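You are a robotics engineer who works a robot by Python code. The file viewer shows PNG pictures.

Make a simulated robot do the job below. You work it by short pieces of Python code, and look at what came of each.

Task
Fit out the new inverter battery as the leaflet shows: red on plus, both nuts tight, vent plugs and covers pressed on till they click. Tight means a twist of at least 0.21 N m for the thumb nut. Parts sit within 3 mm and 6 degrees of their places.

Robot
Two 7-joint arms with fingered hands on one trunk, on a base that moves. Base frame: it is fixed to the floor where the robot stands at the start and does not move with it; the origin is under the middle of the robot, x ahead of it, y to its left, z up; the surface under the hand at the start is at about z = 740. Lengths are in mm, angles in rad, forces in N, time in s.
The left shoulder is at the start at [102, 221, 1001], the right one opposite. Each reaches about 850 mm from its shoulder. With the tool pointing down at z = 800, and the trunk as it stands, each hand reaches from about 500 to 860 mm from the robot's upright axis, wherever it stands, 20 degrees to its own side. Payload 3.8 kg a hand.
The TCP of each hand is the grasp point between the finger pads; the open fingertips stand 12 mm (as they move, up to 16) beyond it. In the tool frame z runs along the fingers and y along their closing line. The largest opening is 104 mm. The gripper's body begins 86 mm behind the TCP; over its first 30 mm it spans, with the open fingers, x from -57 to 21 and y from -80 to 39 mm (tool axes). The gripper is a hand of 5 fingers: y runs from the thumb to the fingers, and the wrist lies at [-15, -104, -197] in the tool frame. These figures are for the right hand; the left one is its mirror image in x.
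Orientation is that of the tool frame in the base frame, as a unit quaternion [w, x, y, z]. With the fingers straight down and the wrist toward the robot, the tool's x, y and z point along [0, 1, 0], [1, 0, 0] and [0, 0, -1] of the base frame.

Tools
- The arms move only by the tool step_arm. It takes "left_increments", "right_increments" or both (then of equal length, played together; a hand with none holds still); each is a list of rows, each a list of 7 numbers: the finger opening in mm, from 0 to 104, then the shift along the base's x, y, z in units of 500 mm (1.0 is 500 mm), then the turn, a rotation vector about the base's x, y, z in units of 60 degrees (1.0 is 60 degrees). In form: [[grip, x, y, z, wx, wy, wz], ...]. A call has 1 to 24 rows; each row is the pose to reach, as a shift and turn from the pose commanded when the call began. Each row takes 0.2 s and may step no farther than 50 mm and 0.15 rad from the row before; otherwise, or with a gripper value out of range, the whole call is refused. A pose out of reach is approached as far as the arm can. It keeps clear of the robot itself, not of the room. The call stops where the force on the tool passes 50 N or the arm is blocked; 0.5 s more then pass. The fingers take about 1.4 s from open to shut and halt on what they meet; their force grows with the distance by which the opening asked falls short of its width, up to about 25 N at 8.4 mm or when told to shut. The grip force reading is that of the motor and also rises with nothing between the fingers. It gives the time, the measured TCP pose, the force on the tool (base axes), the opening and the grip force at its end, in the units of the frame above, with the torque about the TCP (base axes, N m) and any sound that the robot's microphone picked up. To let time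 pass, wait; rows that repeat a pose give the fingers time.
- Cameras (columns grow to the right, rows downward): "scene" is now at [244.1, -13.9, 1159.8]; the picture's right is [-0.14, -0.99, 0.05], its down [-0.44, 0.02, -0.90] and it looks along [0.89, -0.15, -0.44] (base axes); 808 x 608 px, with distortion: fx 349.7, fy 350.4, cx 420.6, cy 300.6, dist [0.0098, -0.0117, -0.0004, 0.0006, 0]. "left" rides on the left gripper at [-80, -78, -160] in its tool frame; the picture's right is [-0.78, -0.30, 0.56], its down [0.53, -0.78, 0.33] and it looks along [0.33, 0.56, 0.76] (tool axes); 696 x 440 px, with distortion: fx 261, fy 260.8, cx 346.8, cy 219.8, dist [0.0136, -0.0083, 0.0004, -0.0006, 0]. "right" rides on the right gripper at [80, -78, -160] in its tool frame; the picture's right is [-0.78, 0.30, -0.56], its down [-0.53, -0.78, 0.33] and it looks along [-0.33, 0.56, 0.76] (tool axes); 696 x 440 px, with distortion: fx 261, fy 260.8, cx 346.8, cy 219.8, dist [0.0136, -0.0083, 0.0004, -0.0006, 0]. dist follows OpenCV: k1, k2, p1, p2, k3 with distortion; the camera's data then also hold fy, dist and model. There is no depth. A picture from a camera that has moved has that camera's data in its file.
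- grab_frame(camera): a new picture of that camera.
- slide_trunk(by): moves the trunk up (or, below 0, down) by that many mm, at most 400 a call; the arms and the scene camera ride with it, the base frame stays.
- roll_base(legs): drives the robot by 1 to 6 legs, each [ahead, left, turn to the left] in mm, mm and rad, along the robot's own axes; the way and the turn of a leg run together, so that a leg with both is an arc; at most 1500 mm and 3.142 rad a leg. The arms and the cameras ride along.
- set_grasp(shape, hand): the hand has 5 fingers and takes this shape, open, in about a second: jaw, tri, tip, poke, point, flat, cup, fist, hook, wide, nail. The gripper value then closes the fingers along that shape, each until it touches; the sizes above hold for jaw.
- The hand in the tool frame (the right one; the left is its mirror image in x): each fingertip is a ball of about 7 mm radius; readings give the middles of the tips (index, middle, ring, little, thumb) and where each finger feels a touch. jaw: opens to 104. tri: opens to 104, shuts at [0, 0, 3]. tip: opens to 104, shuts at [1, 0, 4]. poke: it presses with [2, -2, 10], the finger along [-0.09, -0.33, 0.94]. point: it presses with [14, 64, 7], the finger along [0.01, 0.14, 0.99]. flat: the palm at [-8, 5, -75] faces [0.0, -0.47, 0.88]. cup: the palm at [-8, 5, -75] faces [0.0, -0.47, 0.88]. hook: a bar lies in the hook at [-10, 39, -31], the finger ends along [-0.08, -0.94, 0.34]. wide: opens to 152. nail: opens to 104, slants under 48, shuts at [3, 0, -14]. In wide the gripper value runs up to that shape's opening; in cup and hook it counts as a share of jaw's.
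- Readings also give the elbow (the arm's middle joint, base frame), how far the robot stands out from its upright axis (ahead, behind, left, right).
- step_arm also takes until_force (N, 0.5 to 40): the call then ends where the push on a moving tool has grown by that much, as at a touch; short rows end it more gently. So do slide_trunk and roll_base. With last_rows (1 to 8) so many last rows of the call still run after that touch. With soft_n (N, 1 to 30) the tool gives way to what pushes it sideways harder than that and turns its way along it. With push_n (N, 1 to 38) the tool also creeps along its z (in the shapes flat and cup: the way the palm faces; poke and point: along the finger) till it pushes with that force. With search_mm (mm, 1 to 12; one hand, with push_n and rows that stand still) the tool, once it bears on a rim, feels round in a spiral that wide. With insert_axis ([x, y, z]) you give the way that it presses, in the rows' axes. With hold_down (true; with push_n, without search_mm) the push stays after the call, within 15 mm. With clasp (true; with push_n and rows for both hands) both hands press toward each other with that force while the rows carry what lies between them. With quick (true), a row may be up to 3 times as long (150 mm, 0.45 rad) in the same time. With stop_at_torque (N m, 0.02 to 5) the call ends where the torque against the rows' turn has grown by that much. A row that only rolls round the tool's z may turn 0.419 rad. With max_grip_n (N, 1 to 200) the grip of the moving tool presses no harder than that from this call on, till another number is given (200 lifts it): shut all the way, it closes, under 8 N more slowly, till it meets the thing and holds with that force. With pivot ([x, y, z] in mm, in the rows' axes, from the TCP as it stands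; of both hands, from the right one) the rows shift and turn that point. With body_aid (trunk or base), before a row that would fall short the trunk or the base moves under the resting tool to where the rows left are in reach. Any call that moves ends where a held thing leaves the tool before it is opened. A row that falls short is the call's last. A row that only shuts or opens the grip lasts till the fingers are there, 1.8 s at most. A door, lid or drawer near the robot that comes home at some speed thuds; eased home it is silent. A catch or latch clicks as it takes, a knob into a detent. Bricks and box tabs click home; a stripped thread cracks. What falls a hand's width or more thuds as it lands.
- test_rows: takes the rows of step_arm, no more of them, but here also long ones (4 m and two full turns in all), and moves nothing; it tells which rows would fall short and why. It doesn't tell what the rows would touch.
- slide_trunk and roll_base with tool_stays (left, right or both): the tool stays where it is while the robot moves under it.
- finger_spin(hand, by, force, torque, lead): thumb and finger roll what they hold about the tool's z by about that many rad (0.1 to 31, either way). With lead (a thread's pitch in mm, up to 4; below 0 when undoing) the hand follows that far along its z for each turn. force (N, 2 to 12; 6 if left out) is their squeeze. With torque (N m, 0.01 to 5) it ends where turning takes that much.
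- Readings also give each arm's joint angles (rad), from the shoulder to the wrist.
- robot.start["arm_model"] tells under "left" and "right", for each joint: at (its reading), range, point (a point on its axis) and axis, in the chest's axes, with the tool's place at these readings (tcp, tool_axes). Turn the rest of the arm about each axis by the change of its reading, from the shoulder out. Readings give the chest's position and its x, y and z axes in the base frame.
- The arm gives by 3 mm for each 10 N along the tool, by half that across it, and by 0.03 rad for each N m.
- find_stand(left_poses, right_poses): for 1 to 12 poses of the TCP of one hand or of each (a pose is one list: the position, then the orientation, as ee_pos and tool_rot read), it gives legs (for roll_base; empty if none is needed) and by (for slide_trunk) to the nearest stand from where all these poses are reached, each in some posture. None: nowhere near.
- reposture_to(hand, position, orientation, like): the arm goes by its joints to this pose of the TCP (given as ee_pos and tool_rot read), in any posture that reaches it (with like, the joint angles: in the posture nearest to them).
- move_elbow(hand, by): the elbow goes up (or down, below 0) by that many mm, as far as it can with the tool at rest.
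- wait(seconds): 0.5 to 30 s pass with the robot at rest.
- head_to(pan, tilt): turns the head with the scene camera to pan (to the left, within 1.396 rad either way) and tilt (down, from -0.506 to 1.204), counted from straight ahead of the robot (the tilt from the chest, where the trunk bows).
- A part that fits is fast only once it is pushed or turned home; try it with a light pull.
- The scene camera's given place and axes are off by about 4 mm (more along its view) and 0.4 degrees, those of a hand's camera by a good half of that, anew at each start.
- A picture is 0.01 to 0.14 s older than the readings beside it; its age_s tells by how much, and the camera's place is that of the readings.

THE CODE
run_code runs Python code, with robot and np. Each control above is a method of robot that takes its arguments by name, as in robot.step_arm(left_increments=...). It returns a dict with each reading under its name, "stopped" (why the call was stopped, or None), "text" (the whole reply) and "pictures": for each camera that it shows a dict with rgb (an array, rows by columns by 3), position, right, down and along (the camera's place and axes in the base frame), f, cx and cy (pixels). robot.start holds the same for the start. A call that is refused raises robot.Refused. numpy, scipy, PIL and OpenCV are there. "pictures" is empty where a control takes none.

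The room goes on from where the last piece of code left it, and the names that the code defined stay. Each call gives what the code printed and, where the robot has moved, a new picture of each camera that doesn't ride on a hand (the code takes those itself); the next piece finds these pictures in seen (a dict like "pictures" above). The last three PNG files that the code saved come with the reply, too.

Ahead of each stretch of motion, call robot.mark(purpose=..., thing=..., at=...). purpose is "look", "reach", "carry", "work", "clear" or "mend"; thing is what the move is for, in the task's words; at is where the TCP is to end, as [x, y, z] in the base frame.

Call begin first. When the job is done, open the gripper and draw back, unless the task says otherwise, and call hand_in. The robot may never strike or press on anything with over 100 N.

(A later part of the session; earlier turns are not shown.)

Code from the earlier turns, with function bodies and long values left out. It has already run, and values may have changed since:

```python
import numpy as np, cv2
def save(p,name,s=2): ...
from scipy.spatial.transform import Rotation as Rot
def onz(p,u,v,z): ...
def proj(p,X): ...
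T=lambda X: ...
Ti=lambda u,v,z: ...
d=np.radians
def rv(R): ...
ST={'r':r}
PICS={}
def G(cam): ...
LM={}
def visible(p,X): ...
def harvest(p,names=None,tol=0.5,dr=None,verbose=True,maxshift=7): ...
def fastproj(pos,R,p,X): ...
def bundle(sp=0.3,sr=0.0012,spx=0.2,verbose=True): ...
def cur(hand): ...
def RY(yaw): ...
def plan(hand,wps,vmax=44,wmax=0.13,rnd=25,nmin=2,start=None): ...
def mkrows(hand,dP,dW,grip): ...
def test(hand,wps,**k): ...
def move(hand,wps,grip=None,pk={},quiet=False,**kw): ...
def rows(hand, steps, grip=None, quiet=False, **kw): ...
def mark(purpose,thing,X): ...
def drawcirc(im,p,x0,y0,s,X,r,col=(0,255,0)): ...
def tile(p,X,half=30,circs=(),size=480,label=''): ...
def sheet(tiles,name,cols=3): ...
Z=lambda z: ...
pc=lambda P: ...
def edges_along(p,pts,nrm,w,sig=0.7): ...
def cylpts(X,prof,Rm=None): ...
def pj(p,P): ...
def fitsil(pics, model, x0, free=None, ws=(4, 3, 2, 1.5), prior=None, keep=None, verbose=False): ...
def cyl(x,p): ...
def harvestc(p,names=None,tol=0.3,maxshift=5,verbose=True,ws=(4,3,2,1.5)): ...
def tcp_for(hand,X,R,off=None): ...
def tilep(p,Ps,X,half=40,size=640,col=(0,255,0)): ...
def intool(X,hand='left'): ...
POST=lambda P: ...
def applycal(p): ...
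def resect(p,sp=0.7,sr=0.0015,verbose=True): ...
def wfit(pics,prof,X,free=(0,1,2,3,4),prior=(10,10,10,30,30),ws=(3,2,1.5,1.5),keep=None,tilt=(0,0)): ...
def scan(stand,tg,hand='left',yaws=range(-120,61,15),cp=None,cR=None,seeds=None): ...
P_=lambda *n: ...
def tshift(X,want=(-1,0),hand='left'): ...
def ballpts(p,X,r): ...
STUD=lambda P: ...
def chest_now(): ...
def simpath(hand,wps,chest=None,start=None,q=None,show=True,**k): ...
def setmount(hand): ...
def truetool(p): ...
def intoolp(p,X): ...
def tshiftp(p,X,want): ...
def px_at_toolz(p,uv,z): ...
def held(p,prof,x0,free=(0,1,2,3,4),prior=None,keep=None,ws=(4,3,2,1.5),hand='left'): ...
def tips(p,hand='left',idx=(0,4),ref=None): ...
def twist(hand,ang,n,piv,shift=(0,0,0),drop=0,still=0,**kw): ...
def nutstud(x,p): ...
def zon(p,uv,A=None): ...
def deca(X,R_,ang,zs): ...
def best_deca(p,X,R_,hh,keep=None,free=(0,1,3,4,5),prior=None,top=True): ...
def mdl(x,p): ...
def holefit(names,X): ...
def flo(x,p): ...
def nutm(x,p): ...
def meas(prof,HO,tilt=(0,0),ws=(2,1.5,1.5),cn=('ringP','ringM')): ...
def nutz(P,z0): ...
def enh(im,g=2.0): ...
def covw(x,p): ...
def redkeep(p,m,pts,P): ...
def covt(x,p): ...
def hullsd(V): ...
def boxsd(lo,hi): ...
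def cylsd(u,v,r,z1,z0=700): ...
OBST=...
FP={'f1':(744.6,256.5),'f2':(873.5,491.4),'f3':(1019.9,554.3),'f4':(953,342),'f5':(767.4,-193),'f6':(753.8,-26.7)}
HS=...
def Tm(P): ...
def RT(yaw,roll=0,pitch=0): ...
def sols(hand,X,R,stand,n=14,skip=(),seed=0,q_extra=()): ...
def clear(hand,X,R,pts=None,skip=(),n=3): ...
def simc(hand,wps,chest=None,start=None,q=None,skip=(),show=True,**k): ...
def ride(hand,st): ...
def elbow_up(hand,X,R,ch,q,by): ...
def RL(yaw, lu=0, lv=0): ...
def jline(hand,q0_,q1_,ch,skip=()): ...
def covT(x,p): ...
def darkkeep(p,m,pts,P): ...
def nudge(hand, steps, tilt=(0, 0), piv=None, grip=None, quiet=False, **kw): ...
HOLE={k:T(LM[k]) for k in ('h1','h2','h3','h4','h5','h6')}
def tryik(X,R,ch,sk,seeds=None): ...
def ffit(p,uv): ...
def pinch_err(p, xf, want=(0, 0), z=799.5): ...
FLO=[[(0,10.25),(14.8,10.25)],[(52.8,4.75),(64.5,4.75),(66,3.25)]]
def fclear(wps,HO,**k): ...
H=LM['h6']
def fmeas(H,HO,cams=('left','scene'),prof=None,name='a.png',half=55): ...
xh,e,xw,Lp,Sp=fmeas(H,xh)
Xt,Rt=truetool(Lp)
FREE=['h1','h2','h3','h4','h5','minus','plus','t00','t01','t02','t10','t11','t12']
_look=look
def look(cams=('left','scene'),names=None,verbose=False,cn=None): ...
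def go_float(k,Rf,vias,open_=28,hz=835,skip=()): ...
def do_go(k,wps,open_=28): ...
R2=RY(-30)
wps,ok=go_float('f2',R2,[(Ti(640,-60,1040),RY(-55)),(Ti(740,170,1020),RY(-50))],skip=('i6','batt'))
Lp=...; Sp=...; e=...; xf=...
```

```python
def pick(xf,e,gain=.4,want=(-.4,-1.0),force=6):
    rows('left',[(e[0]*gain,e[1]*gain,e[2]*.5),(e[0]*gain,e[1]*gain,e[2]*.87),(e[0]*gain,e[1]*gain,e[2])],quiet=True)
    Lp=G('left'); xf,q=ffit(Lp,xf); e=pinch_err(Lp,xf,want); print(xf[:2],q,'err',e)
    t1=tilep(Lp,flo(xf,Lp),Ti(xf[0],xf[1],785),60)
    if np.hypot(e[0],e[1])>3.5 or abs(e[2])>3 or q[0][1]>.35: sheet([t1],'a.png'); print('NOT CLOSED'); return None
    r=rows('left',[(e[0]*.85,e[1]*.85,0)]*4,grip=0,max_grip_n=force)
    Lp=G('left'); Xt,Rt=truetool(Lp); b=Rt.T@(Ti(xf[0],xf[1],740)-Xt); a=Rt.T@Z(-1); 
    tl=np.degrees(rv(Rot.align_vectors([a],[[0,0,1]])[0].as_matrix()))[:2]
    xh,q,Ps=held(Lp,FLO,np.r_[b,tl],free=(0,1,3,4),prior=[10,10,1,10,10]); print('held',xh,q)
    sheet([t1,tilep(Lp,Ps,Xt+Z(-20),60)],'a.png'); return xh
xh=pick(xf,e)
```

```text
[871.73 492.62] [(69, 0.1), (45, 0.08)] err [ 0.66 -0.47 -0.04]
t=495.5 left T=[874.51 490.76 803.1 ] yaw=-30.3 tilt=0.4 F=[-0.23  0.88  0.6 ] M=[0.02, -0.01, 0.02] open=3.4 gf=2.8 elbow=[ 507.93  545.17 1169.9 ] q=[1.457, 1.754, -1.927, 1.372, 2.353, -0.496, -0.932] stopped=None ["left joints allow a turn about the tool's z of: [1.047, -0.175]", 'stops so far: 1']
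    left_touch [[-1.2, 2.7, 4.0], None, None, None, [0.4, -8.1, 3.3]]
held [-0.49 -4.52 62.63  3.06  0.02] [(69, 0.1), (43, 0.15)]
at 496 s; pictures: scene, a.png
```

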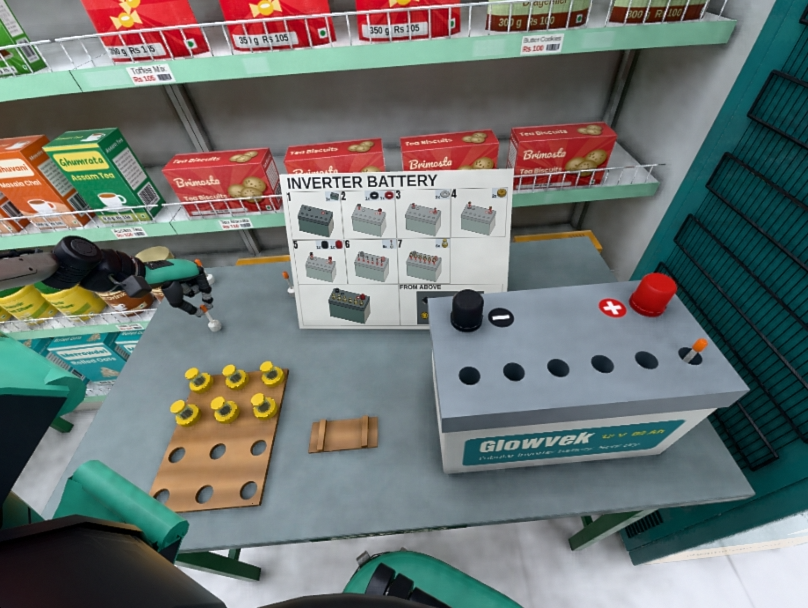

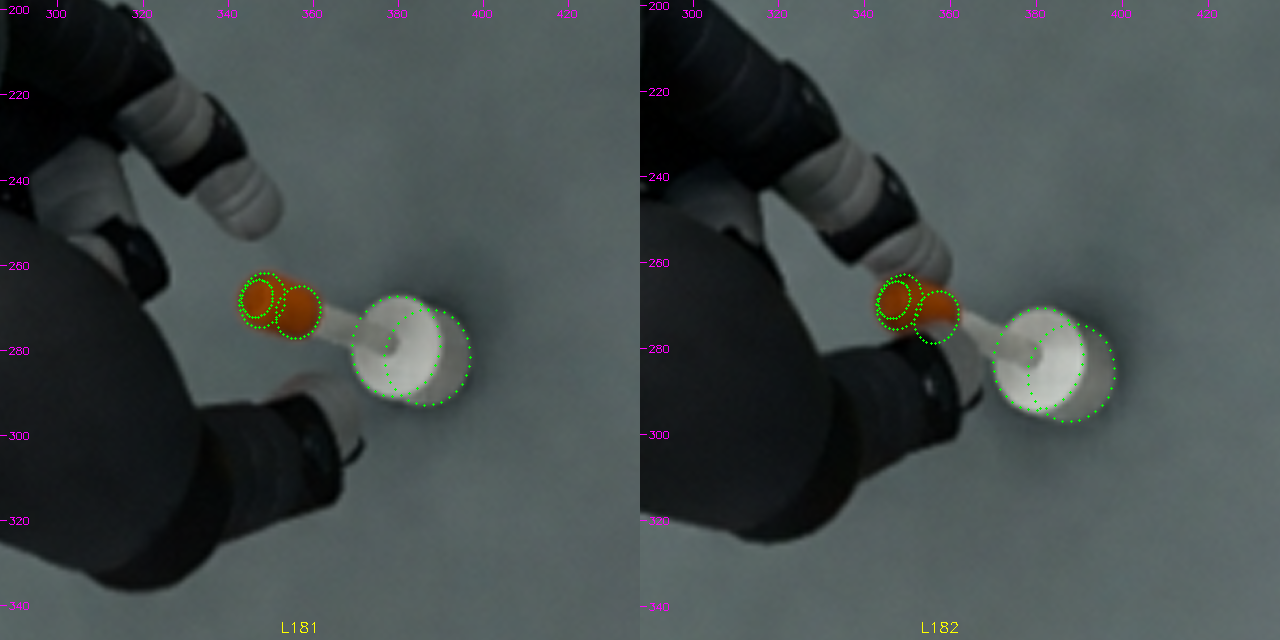

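```python
def upright(xh,yaw):
    return RY(yaw)@Rot.from_rotvec([d(xh[3]),d(xh[4]),0]).as_matrix().T
def carry(k,h,xh,yaw,vias,lift=60,above=7,go=True,skip=()):
    X0,R=cur('left'); Rc=upright(xh,yaw); H=LM[h]; Xh=H+Z(above)-Rc@xh[:3]
    wps=([(X0+Z(lift),None)] if lift else [])+vias+[(Xh+Z(25),Rc),(Xh,Rc)]
    q,_=simc('left',wps,rnd=25,skip=(k,)+tuple(skip)); fclear(wps,xh[:3],rnd=25)
    t=test('left',wps+[(Xh-Z(50),Rc)],rnd=25)
    if 'every row' not in t['text'] or not go: return None
    mark('carry','float',Xh-Z(47)); move('left',wps,pk=dict(rnd=25))
    return fmeas(H,xh)
OBST.pop('f2'); xh[:2]=(-1,-4.3); xh[3:]=(3.3,0)
out=carry('f2','h5',xh,-50,[(Ti(790,330,960),RY(-45)),(Ti(695,80,1078),RY(-55)),(Ti(620,-70,1068),RY(-55))])
```

```text
n=22 err 0.1 q4max 2.38 [(44, 'i6', 'tip', 21), (49, 'plus', 'tip', 21), (60, 'batt', 'tip', 21), (74, 'table', 'tip', 0)] q [ 1.54  0.31 -1.35  1.97  0.84 -1.54  1.2 ] elbow [ 670.  191. 1138.]
   held part [(1, 'batt', 21), (14, 'table', 0), (17, 'minus', 15), (35, 'i6', 21), (59, 'plus', 21)]
test 23 every row is in reach
left fingertips at the last pose, as now bent (base frame): [[475.0, -399.0, 960.0], [482.0, -383.0, 1021.0], [495.0, -373.0, 1028.0], [506.0, -369.0, 1033.0], [471.0, -379.0, 961.0]]
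t=500.6 left T=[ 584.94 -194.   1014.5 ] yaw=-49.8 tilt=3.4 F=[ 0.67 -0.06 -0.2 ] M=[-0.01, -0.01, -0.02] open=4.3 gf=4.8 elbow=[ 672.25  190.39 1148.2 ] q=[1.585, 0.312, -1.389, 1.972, 0.873, -1.518, 1.236] stopped=None ["left joints allow a turn about the tool's z of: [3.665, -2.269]", 'stops so far: 1']
    left_touch [[-0.7, 1.9, 4.6], None, None, None, [0.2, -8.3, 3.1]]
hand [-1.17 -3.65 62.63  1.76 -1.12] [(69, 0.14), (43, 0.14)] at [-1.5   0.35  7.05] tilt [-1.92 -0.  ]
both [-1.94  0.38  8.04] [-2.08 -0.48] [(71, 0.13), (41, 0.13), (61, 0.16), (28, 0.66)]
at 501 s; pictures: scene, a.png
```

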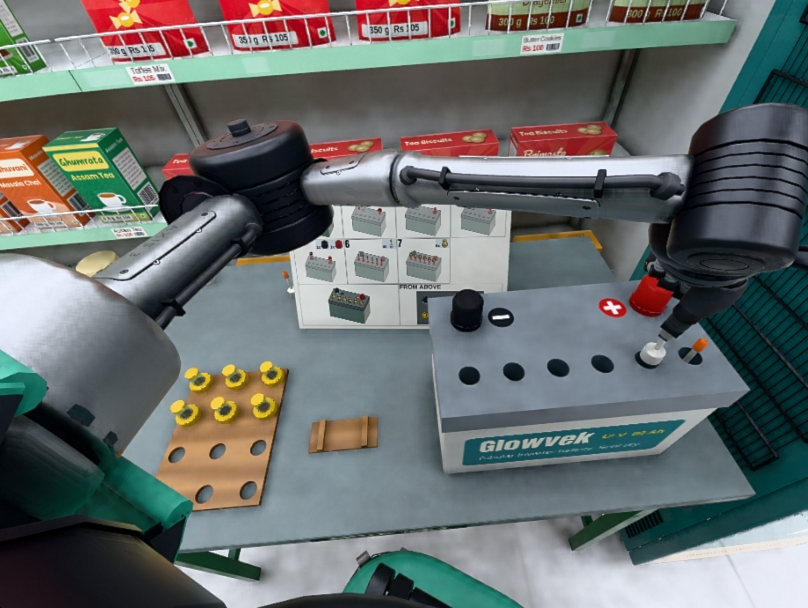

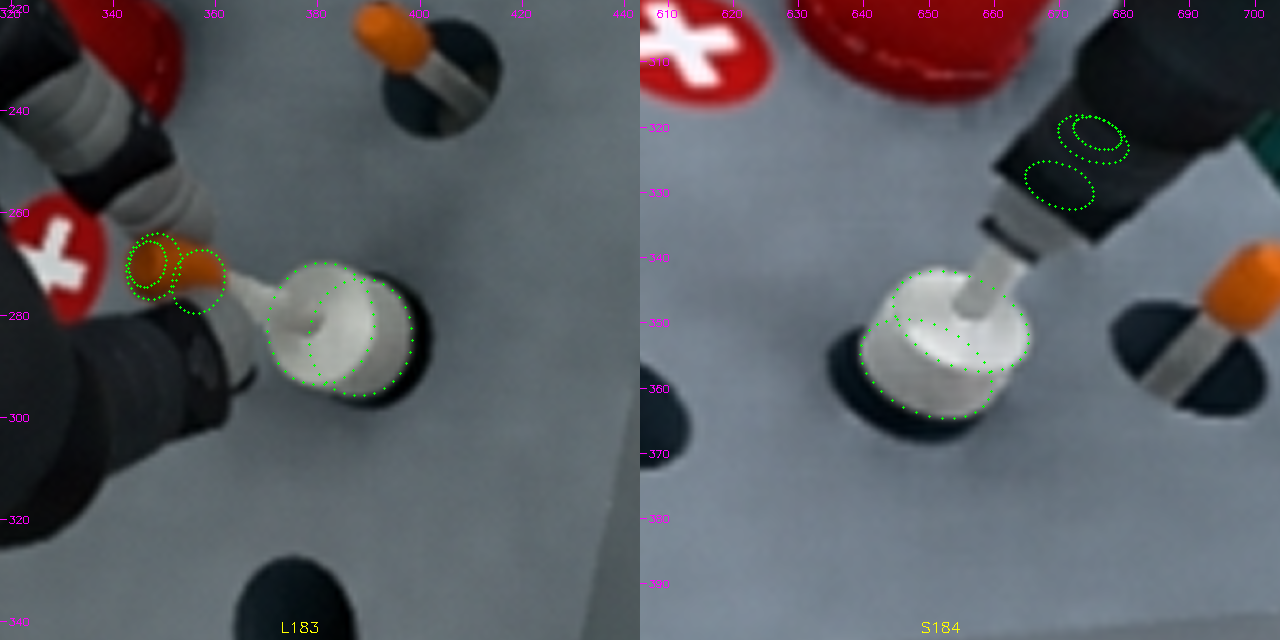

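```python
def insert(h,out,gain=1.0):
    xh,e,xw,Lp,Sp=out; H=LM[h]; e2=xw[:3]-T(H); em=(e+e2)/2
    dz=em[2]-2.8; tl=-xw[3:5]*(np.hypot(*xw[3:5])>1.2)
    nudge('left',[(-em[0]*gain,-em[1]*gain,-dz*.55),(-em[0]*gain,-em[1]*gain,-dz)],tilt=tl,piv=Ti(*xw[:3]),quiet=True)
    xh,e,xw,Lp,Sp=fmeas(H,xh,name='b.png'); em=(e+xw[:3]-T(H))/2
    if np.hypot(em[0],em[1])>1.6: print('NOT LOWERED'); return False,(xh,e,xw,Lp,Sp)
    FREE.remove(h); D=em[2]+40
    zs=list(np.linspace(0,D-4,5)[1:]); c=(-em[0]*.7,-em[1]*.7)
    r=rows('left',[(*c,-2)]+[(*c,-z) for z in zs]+[(*c,-D+1),(*c,-D-2)],until_force=2)
    Lp,Sp=look(); Xt,Rt=truetool(Lp); b=T(Xt+Rt@xh[:3]); print('bottom',b-T(H))
    sheet([tile(p,H+Z(15),55,size=640) for p in (Lp,Sp)],'a.png')
    OBST['i'+h[1]]=cylsd(*HOLE[h][:2],6,971)
    return True,b-T(H)
ok,res=insert('h5',out)
```

```text
hand [ 0.12 -3.6  62.63  1.85 -0.01] [(70, 0.13), (42, 0.09)] at [2.27 0.93 2.67] tilt [ 1.04 -0.05]
both [2.13 0.91 2.94] [ 0.99 -0.01] [(69, 0.1), (42, 0.15), (60, 0.13), (20, 0.64)]
NOT LOWERED
at 501 s; pictures: scene, b.png
```

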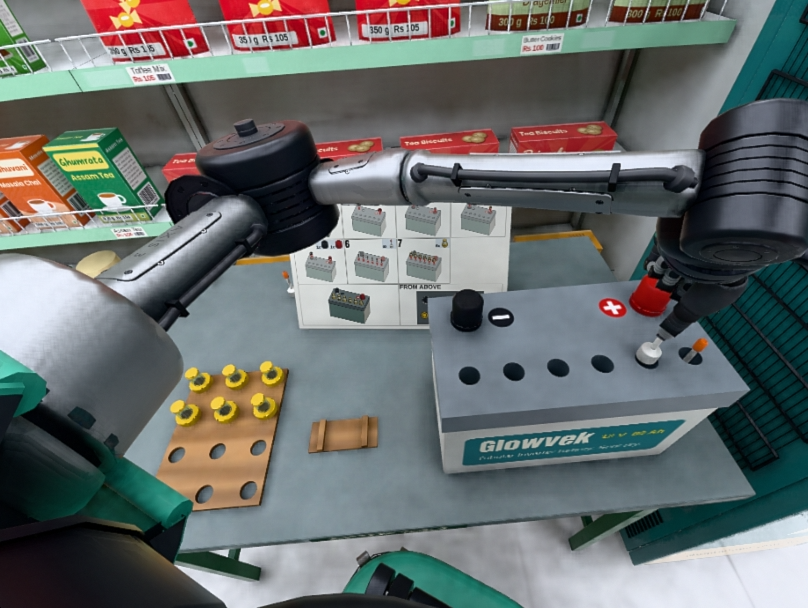

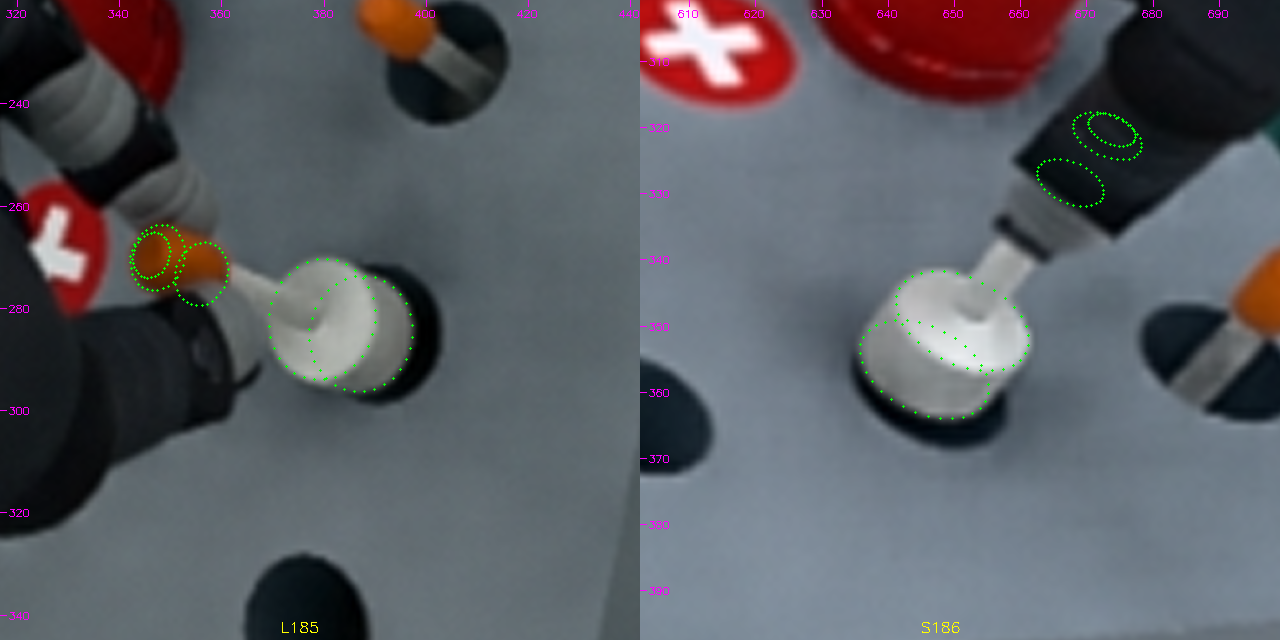

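```python
def lower(h,out,gain=.8):
    xh,e,xw,Lp,Sp=out; H=LM[h]; em=(e+xw[:3]-T(H))/2
    if h in FREE: FREE.remove(h)
    D=em[2]+40; zs=list(np.linspace(4,D-4,5)); c=(-em[0]*gain,-em[1]*gain)
    r=rows('left',[(*c,-1)]+[(*c,-z) for z in zs]+[(*c,-D+1),(*c,-D-2)],until_force=2)
    Lp,Sp=look(); Xt,Rt=truetool(Lp); b=T(Xt+Rt@xh[:3]); print('bottom',b-T(H))
    sheet([tile(p,H+Z(15),55,size=640) for p in (Lp,Sp)],'a.png')
    OBST['i'+h[1]]=cylsd(*HOLE[h][:2],6,971)
    return b-T(H)
res=lower('h5',res)
```

```text
t=504.4 left T=[ 585.93 -197.37  967.4 ] yaw=-49.8 tilt=1.5 F=[-0.65  0.29 -1.4 ] M=[-0.04, -0.01, 0.02] open=3.7 gf=4.1 elbow=[ 670.65  188.16 1129.9 ] q=[1.536, 0.297, -1.468, 1.932, 0.82, -1.471, 1.244] stopped=stopped in row 8 (left hand): the force on the tool changed by as much as was asked; the commanded pose now lies on the row's line, as far along as the tool got ["left joints allow a turn about the tool's z of: [3.316, -2.094]", 'stops so far: 1', "stopped in row 8 (left hand): the force on the tool changed by as much as was asked; the commanded pose now lies on the row's line, as far along as the tool got"]
    left_touch [[0.3, 1.7, 3.5], None, None, None, [0.5, -6.8, 3.3]]
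bottom [ -0.43   0.06 -39.34]
at 504 s; pictures: scene, a.png
```

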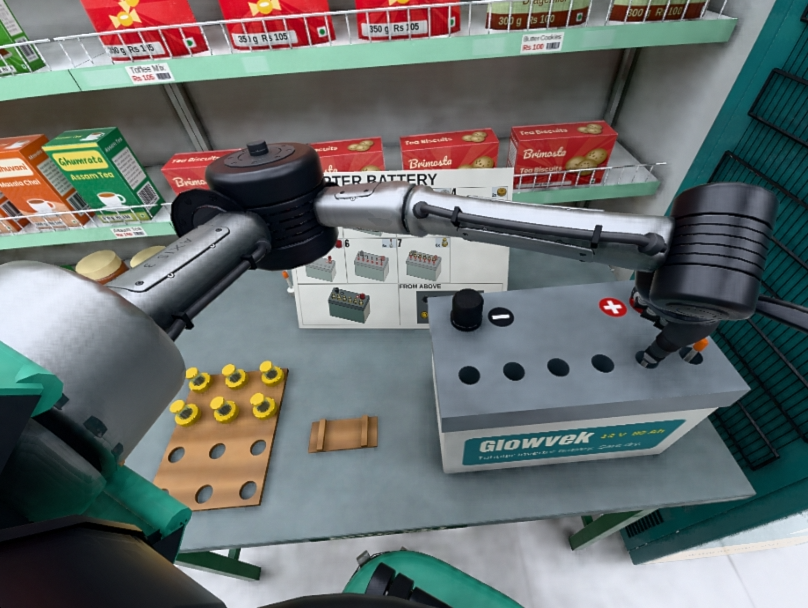

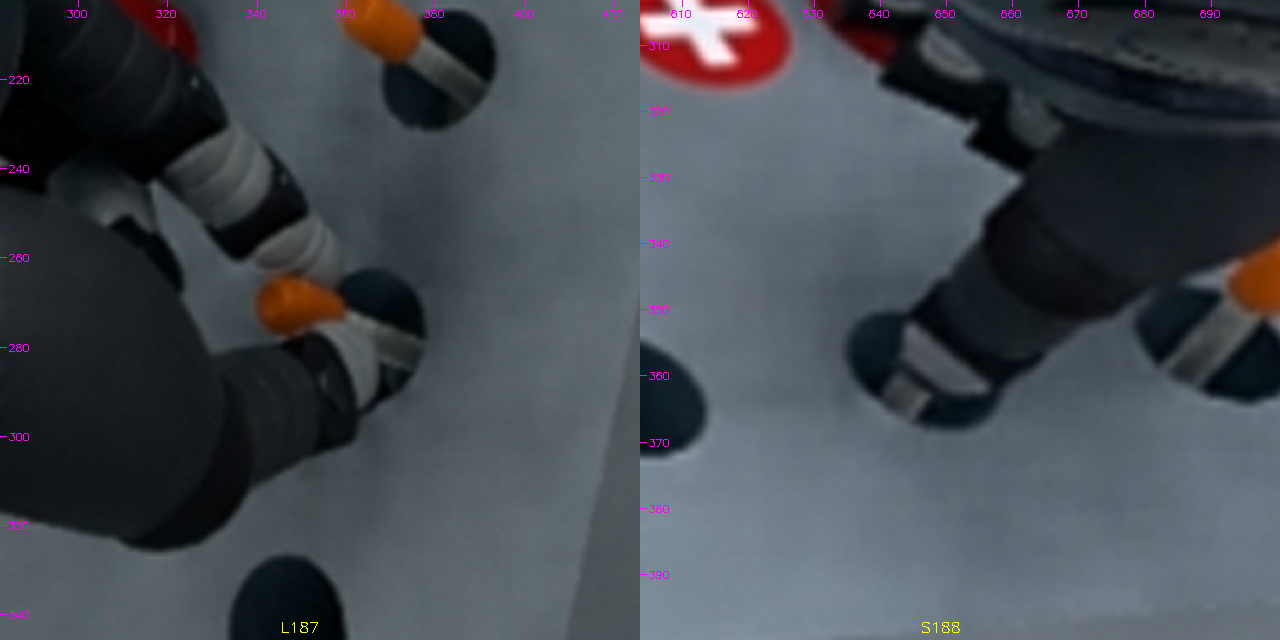

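```python
R3=RT(5,10)
wps,ok=go_float('f3',R3,[(Ti(640,-40,1040),RY(-55)),(Ti(740,190,1020),RY(-45)),(Ti(880,470,950),RT(-10,5))],skip=('i5','batt'))
if ok: xf,e,Lp,Sp=do_go('f3',wps)
```

```text
n=25 err 0.2 q4max 2.44 [(21, 'i6', 'tip', 0), (32, 'plus', 'fing', 0), (40, 'minus', 'tip', 6), (64, 'shelf', 'fing', 24)] q [ 1.22  1.31 -1.46  0.75  1.5  -0.62  0.09] elbow [ 608.  469. 1128.]
test 26 every row is in reach
left fingertips at the last pose, as now bent (base frame): [[1157.0, 147.0, 798.0], [1146.0, 150.0, 856.0], [1149.0, 165.0, 867.0], [1151.0, 175.0, 875.0], [1138.0, 153.0, 799.0]]
open 31.1 None
t=512.0 left T=[1018.91  555.13  836.  ] yaw=4.9 tilt=9.9 F=[ 0.72  0.07 -0.8 ] M=[0.0, -0.05, 0.0] open=30.1 gf=0.1 elbow=[ 603.72  469.38 1126.8 ] q=[1.157, 1.309, -1.354, 0.756, 1.466, -0.627, 0.086] stopped=None ["left joints allow a turn about the tool's z of: [0.0, -1.047]", 'stops so far: 1']
L189 no landmarks
[1019.3   554.27] [(65, 0.1), (40, 0.09)] err [  1.63  -0.12 -33.44] cmd-based [  0.    0.  -31.9]
at 512 s; pictures: scene, a.png
```

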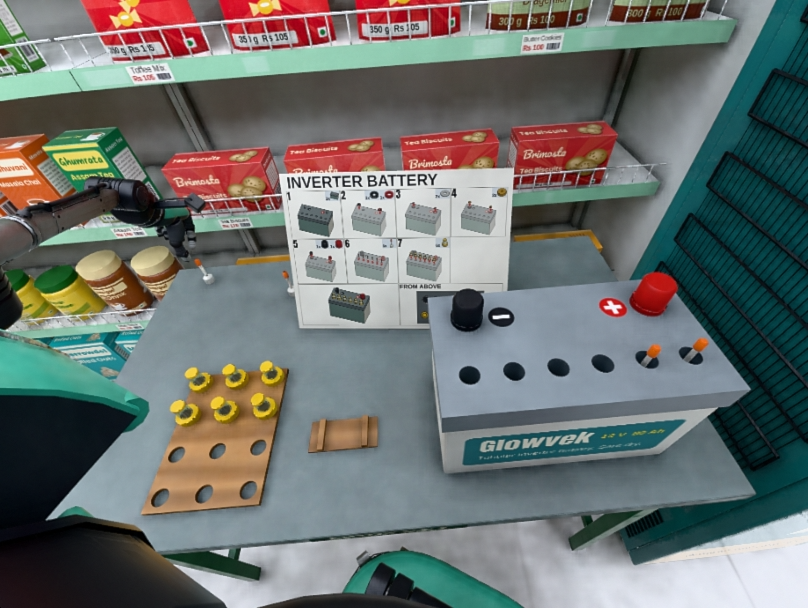

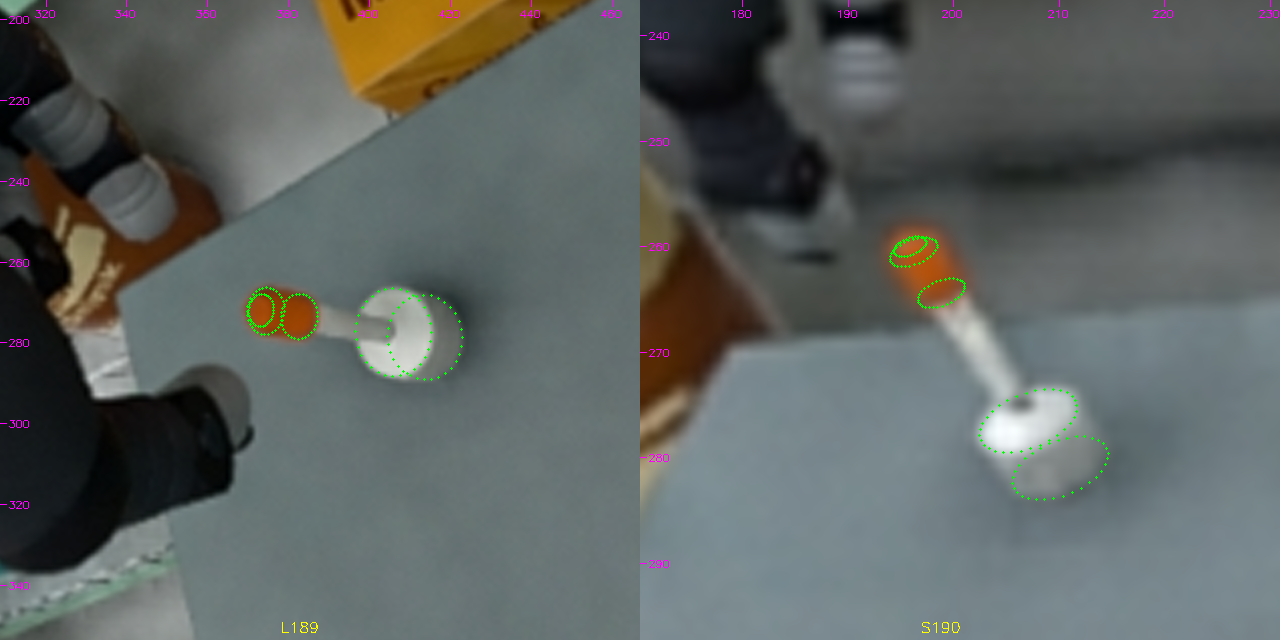

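```python
e[2]=-32.3
xh=pick(xf,e,gain=.5)
```

```text
[1018.76  555.54] [(71, 0.1), (46, 0.21)] err [ 0.67 -0.26 -1.27]
t=515.6 left T=[1021.04  554.89  804.5 ] yaw=4.9 tilt=9.8 F=[-0.36 -0.46  2.2 ] M=[-0.02, 0.0, 0.01] open=0.4 gf=6.4 elbow=[ 616.41  454.9  1109.4 ] q=[1.154, 1.234, -1.45, 0.644, 1.583, -0.552, 0.024] stopped=None ["left joints allow a turn about the tool's z of: [0.0, 0.0]", 'stops so far: 1']
    left_touch [[-1.2, 1.0, 4.6], None, None, None, [-0.5, -9.0, 3.2]]
held [-10.88  -5.82  62.85   2.58 -10.12] [(71, 0.13), (44, 0.35)]
at 516 s; pictures: scene, a.png
```

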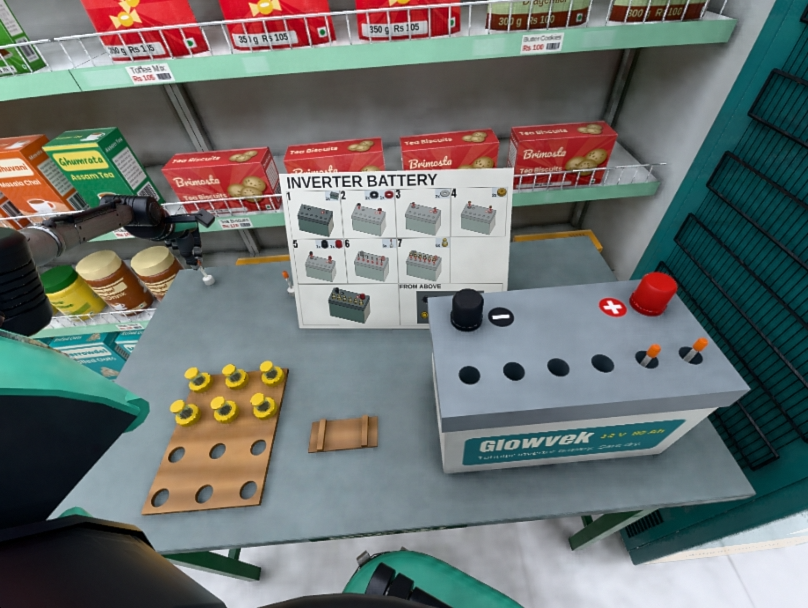

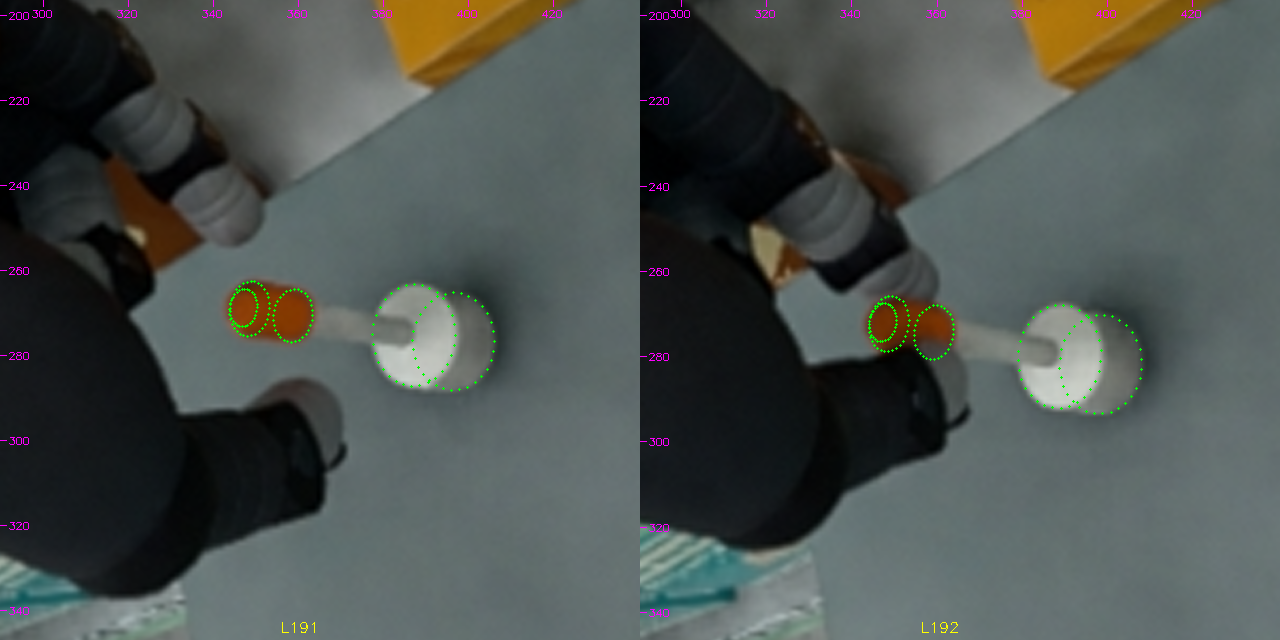

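```python
OBST.pop('f3')
out=carry('f3','h4',xh,-70,[(Ti(880,460,960),upright(xh,-20)),(Ti(770,240,1030),upright(xh,-55)),(Ti(715,70,1080),upright(xh,-75)),(Ti(630,-55,1070),upright(xh,-75))])
```

```text
n=24 err 0.2 q4max 2.35 [(41, 'i5', 'tip', 23), (62, 'batt', 'tip', 23), (64, 'shelf', 'fing', 0), (74, 'table', 'tip', 0)] q [ 1.56  0.48 -1.36  2.15  0.92 -1.45  0.85] elbow [ 682.  239. 1145.]
   held part [(1, 'batt', 23), (14, 'table', 0), (16, 'minus', 18), (35, 'i5', 23), (87, 'i6', 23)]
test 25 every row is in reach
left fingertips at the last pose, as now bent (base frame): [[491.0, -352.0, 959.0], [490.0, -341.0, 1022.0], [505.0, -338.0, 1031.0], [515.0, -337.0, 1039.0], [493.0, -332.0, 960.0]]
t=520.9 left T=[ 583.77 -146.73 1012.8 ] yaw=-70.1 tilt=10.5 F=[-0.1  -0.57  0.  ] M=[0.02, 0.02, 0.04] open=0.0 gf=5.8 elbow=[ 681.5  238.7 1143.6] q=[1.546, 0.466, -1.356, 2.145, 0.906, -1.463, 0.853] stopped=None ["left joints allow a turn about the tool's z of: [3.665, -2.269]", 'stops so far: 1']
    left_touch [[-2.2, 2.2, 5.0], None, None, None, [-0.4, -8.0, 4.6]]
hand [-12.39  -5.59  62.85   2.46 -10.41] [(72, 0.14), (44, 0.29)] at [-2.92 -1.31  4.01] tilt [0.03 0.2 ]
both [-3.14 -1.21  4.54] [-0.   -0.17] [(70, 0.14), (46, 0.24), (58, 0.15), (26, 0.65)]
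at 521 s; pictures: scene, a.png
```

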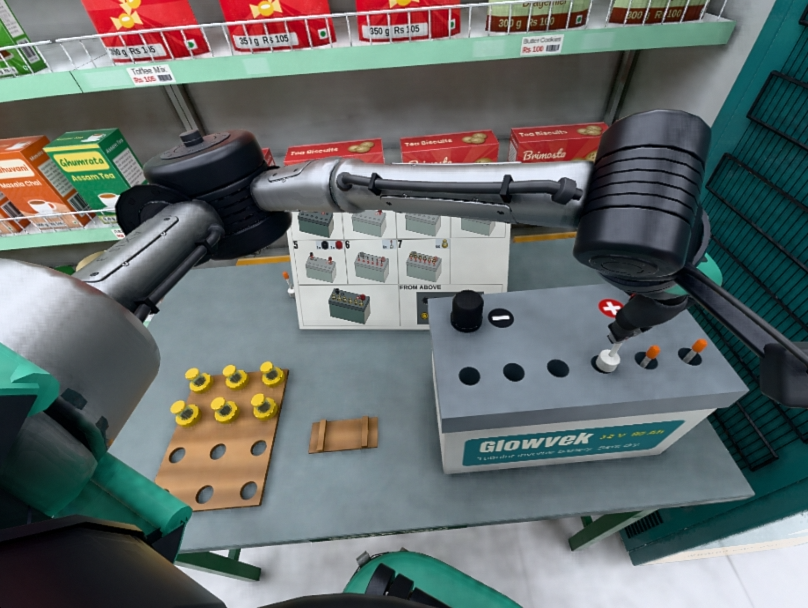

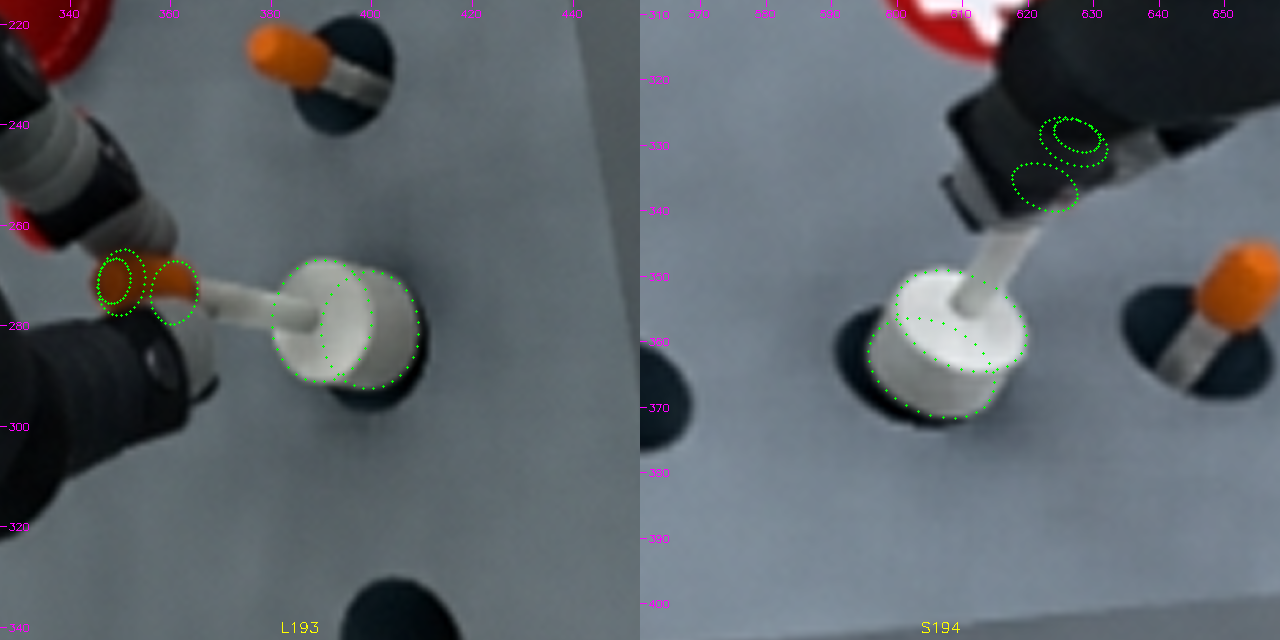

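```python
def insert(h,out,Xcmd,k=.65):
    xh,e,xw,Lp,Sp=out; H=LM[h]; em=(e+xw[:3]-T(H))/2; lag=T((truetool(Lp)[0]+cur('left')[0])/2-Xcmd); print('err',em,'lag',lag)
    em=em-k*lag; dz=max(em[2]-2.8,0); tl=-xw[3:5]*(np.hypot(*xw[3:5])>2.5)
    nudge('left',[(-em[0],-em[1],-dz*.55),(-em[0],-em[1],-dz)],tilt=tl,piv=Ti(*xw[:3]),quiet=True)
    out=fmeas(H,xh,name='b.png'); em=(out[1]+out[2][:3]-T(H))/2
    if np.hypot(em[0],em[1])>2.2 or em[2]<1: print('NOT LOWERED'); return False,out
    return True,lower(h,out)
Xcmd=LM['h4']+Z(7)-upright(xh,-70)@xh[:3]
ok,res=insert('h4',out,Xcmd)
```

```text
err [-3.03 -1.26  4.28] lag [-1.47 -1.35 -2.53]
hand [-12.51  -5.61  62.85   2.55 -10.6 ] [(71, 0.12), (43, 0.31)] at [ 0.17 -0.26  1.03] tilt [0.22 0.36]
both [-0.85  0.05  3.01] [-0.09 -0.53] [(72, 0.15), (44, 0.23), (58, 0.23), (20, 0.74)]
t=524.5 left T=[ 586.02 -144.78  969.9 ] yaw=-70.3 tilt=10.6 F=[ 0.37 -0.39  2.  ] M=[0.03, -0.02, -0.03] open=0.0 gf=6.1 elbow=[ 682.53  242.96 1125.6 ] q=[1.494, 0.49, -1.438, 2.154, 0.808, -1.398, 0.878] stopped=stopped in row 8 (left hand): the force on the tool changed by as much as was asked; the commanded pose now lies on the row's line, as far along as the tool got ["left joints allow a turn about the tool's z of: [3.665, -2.094]", 'stops so far: 1', "stopped in row 8 (left hand): the force on the tool changed by as much as was asked; the commanded pose now lies on the row's line, as far along as the tool got"]
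    left_touch [[-1.9, 1.7, 4.7], None, None, None, [-0.8, -8.1, 3.2]]
bottom [ -0.57   0.26 -38.92]
at 524 s; pictures: scene, b.png, a.png
```

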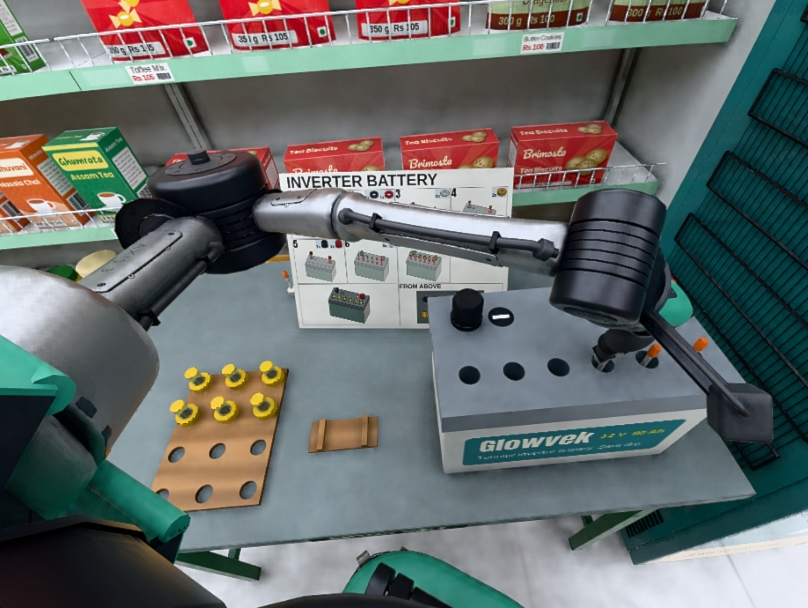

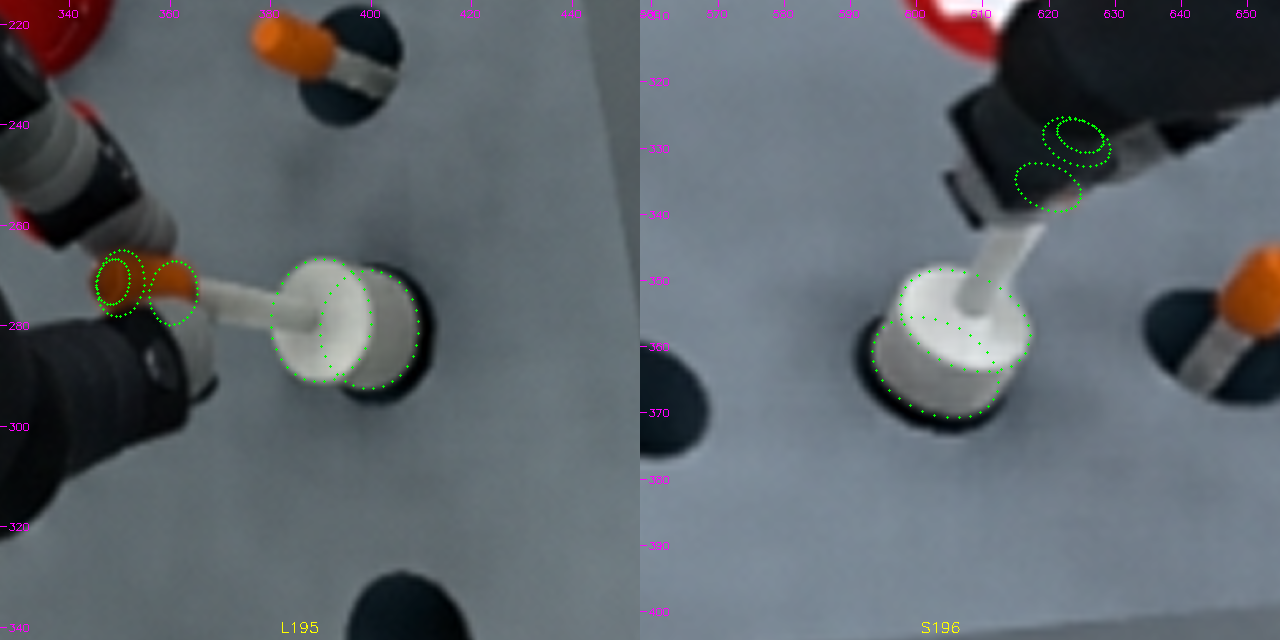

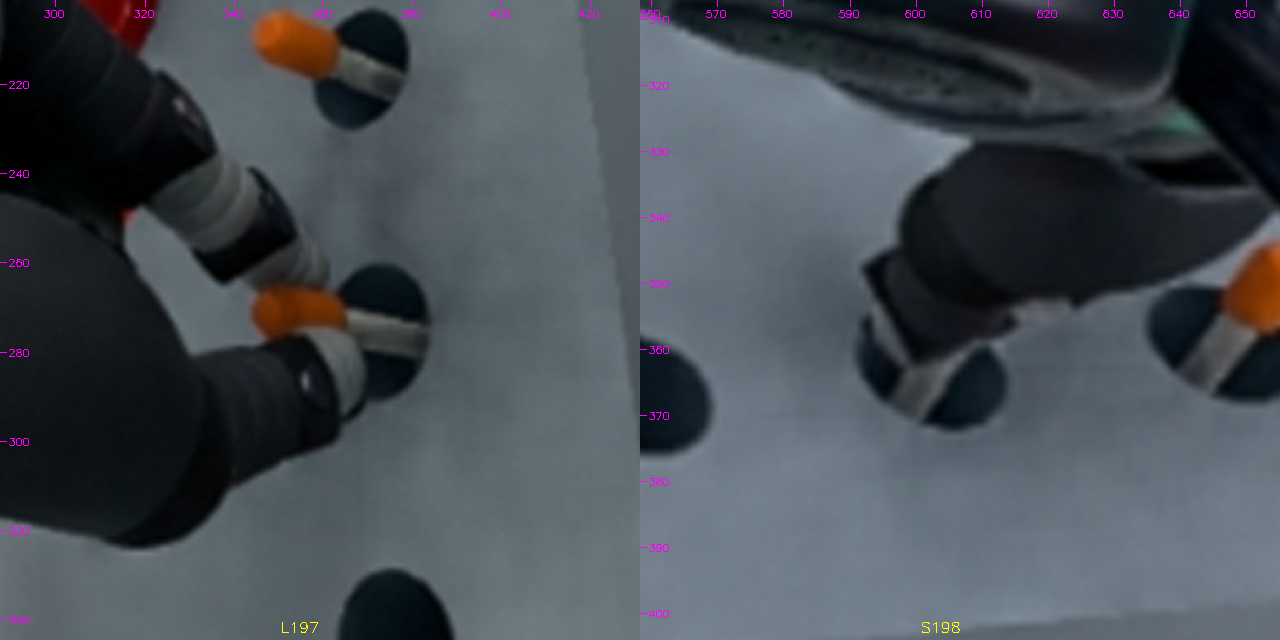

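```python
p=PICS['L137']
print('front corner',T(onz(p,1030/2-.25,528/2-.25,741)),'support rear',T(onz(p,818/2-.25,229/2-.25,740)),T(onz(p,835/2-.25,216/2-.25,740)),'support front',T(onz(p,935/2-.25,388/2-.25,740)))
xf4,q=ffit(p,FP['f4']); print(xf4[:2],q)
for n in ('L179','L181','L189'):
    try: print(n,proj(PICS[n],Ti(953,342,770)))
    except Exception as ex: print(ex)
save(PICS['L179'],'a.png')
# finger model for the pinch shape (right-hand coordinates), opening ~28
HS_TRI=HS.copy()
HS[0]=[0,21,4,7.5]; HS[1]=[-9,-4,-47,8]; HS[2]=[0,-22,4,7.5]; HS[3]=[4,34,-20,10]; HS[4]=[-9,14,-38,10]; HS[5]=[9,34,-52,11]
for yaw in (-10,-20,-30,-45):
    print(yaw,[(r_,clear('left',Ti(*FP['f4'],803),RT(yaw,r_),skip=('table','f4'),n=2)) for r_ in (0,-10,-20)])
```

```text
front corner [846.25 311.03 741.  ] support rear [1034.09  289.54  740.  ] [1032.96  278.77  740.  ] support front [913.35 301.86 740.  ]
[951.94 342.64] [(65, 0.2), (42, 0.1)]
L179 [405.05 129.6 ]
L181 [391.47 109.93]
L189 [836.99 213.66]
-10 [(0, [(18, 'leaf', 'palm'), (132, 'shelf', 'fing')]), (-10, [(30, 'leaf', 'fing'), (130, 'shelf', 'fing')]), (-20, [(32, 'leaf', 'tip'), (129, 'shelf', 'fing')])]
-20 [(0, [(15, 'leaf', 'fing'), (126, 'shelf', 'fing')]), (-10, [(24, 'leaf', 'fing'), (122, 'shelf', 'fing')]), (-20, [(28, 'leaf', 'fing'), (120, 'shelf', 'fing')])]
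-30 [(0, [(10, 'leaf', 'fing'), (120, 'shelf', 'fing')]), (-10, [(19, 'leaf', 'fing'), (115, 'shelf', 'fing')]), (-20, [(22, 'leaf', 'fing'), (111, 'shelf', 'fing')])]
-45 [(0, [(4, 'leaf', 'fing'), (115, 'shelf', 'fing')]), (-10, [(11, 'leaf', 'fing'), (108, 'shelf', 'fing')]), (-20, [(14, 'leaf', 'fing'), (101, 'shelf', 'palm')])]
at 524 s; pictures: a.png
```

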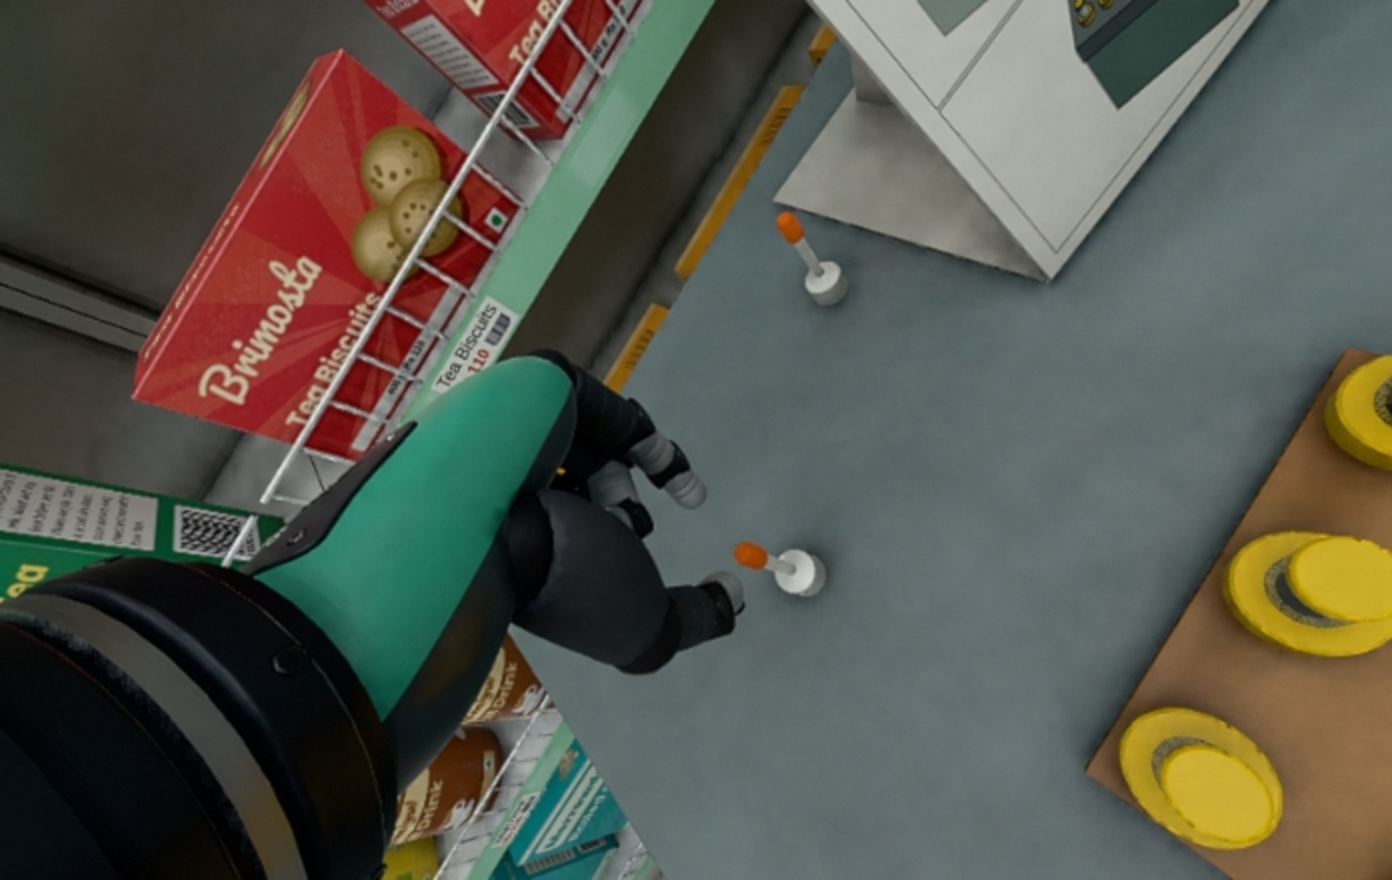

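```python
R4=RT(-20,-10); FP['f4']=(952.4,342.3)
wps,ok=go_float('f4',R4,[(Ti(650,-20,1040),RT(-75,3)),(Ti(760,210,1010),RT(-50,-4)),(Ti(900,350,920),R4)],skip=('i4','batt'))
if ok: xf,e,Lp,Sp=do_go('f4',wps)
```

```text
n=20 err 0.0 q4max 2.36 [(22, 'i5', 'tip', 0), (25, 'leaf', 'fing', 16), (36, 'minus', 'tip', 6), (63, 'i6', 'fing', 0)] q [ 1.17  1.48 -1.44  1.34  1.88 -0.55 -0.12] elbow [ 575.  502. 1148.]
test 20 every row is in reach
left fingertips at the last pose, as now bent (base frame): [[1015.0, -31.0, 797.0], [1023.0, -10.0, 859.0], [1033.0, 5.0, 863.0], [1040.0, 16.0, 864.0], [1001.0, -17.0, 798.0]]
open 27.6 None
t=530.7 left T=[951.37 341.55 833.2 ] yaw=-19.9 tilt=10.5 F=[-0.62 -0.35  0.3 ] M=[0.0, -0.02, -0.03] open=27.1 gf=0.1 elbow=[ 574.23  501.71 1146.2 ] q=[1.126, 1.478, -1.396, 1.346, 1.88, -0.546, -0.117] stopped=None ["left joints allow a turn about the tool's z of: [0.873, 0.0]", 'stops so far: 1']
L199 no landmarks
[953.1  340.88] [(60, 0.16), (37, 0.11)] err [  2.8    0.29 -30.16] cmd-based [  0.    0.  -31.9]
at 531 s; pictures: scene, a.png
```

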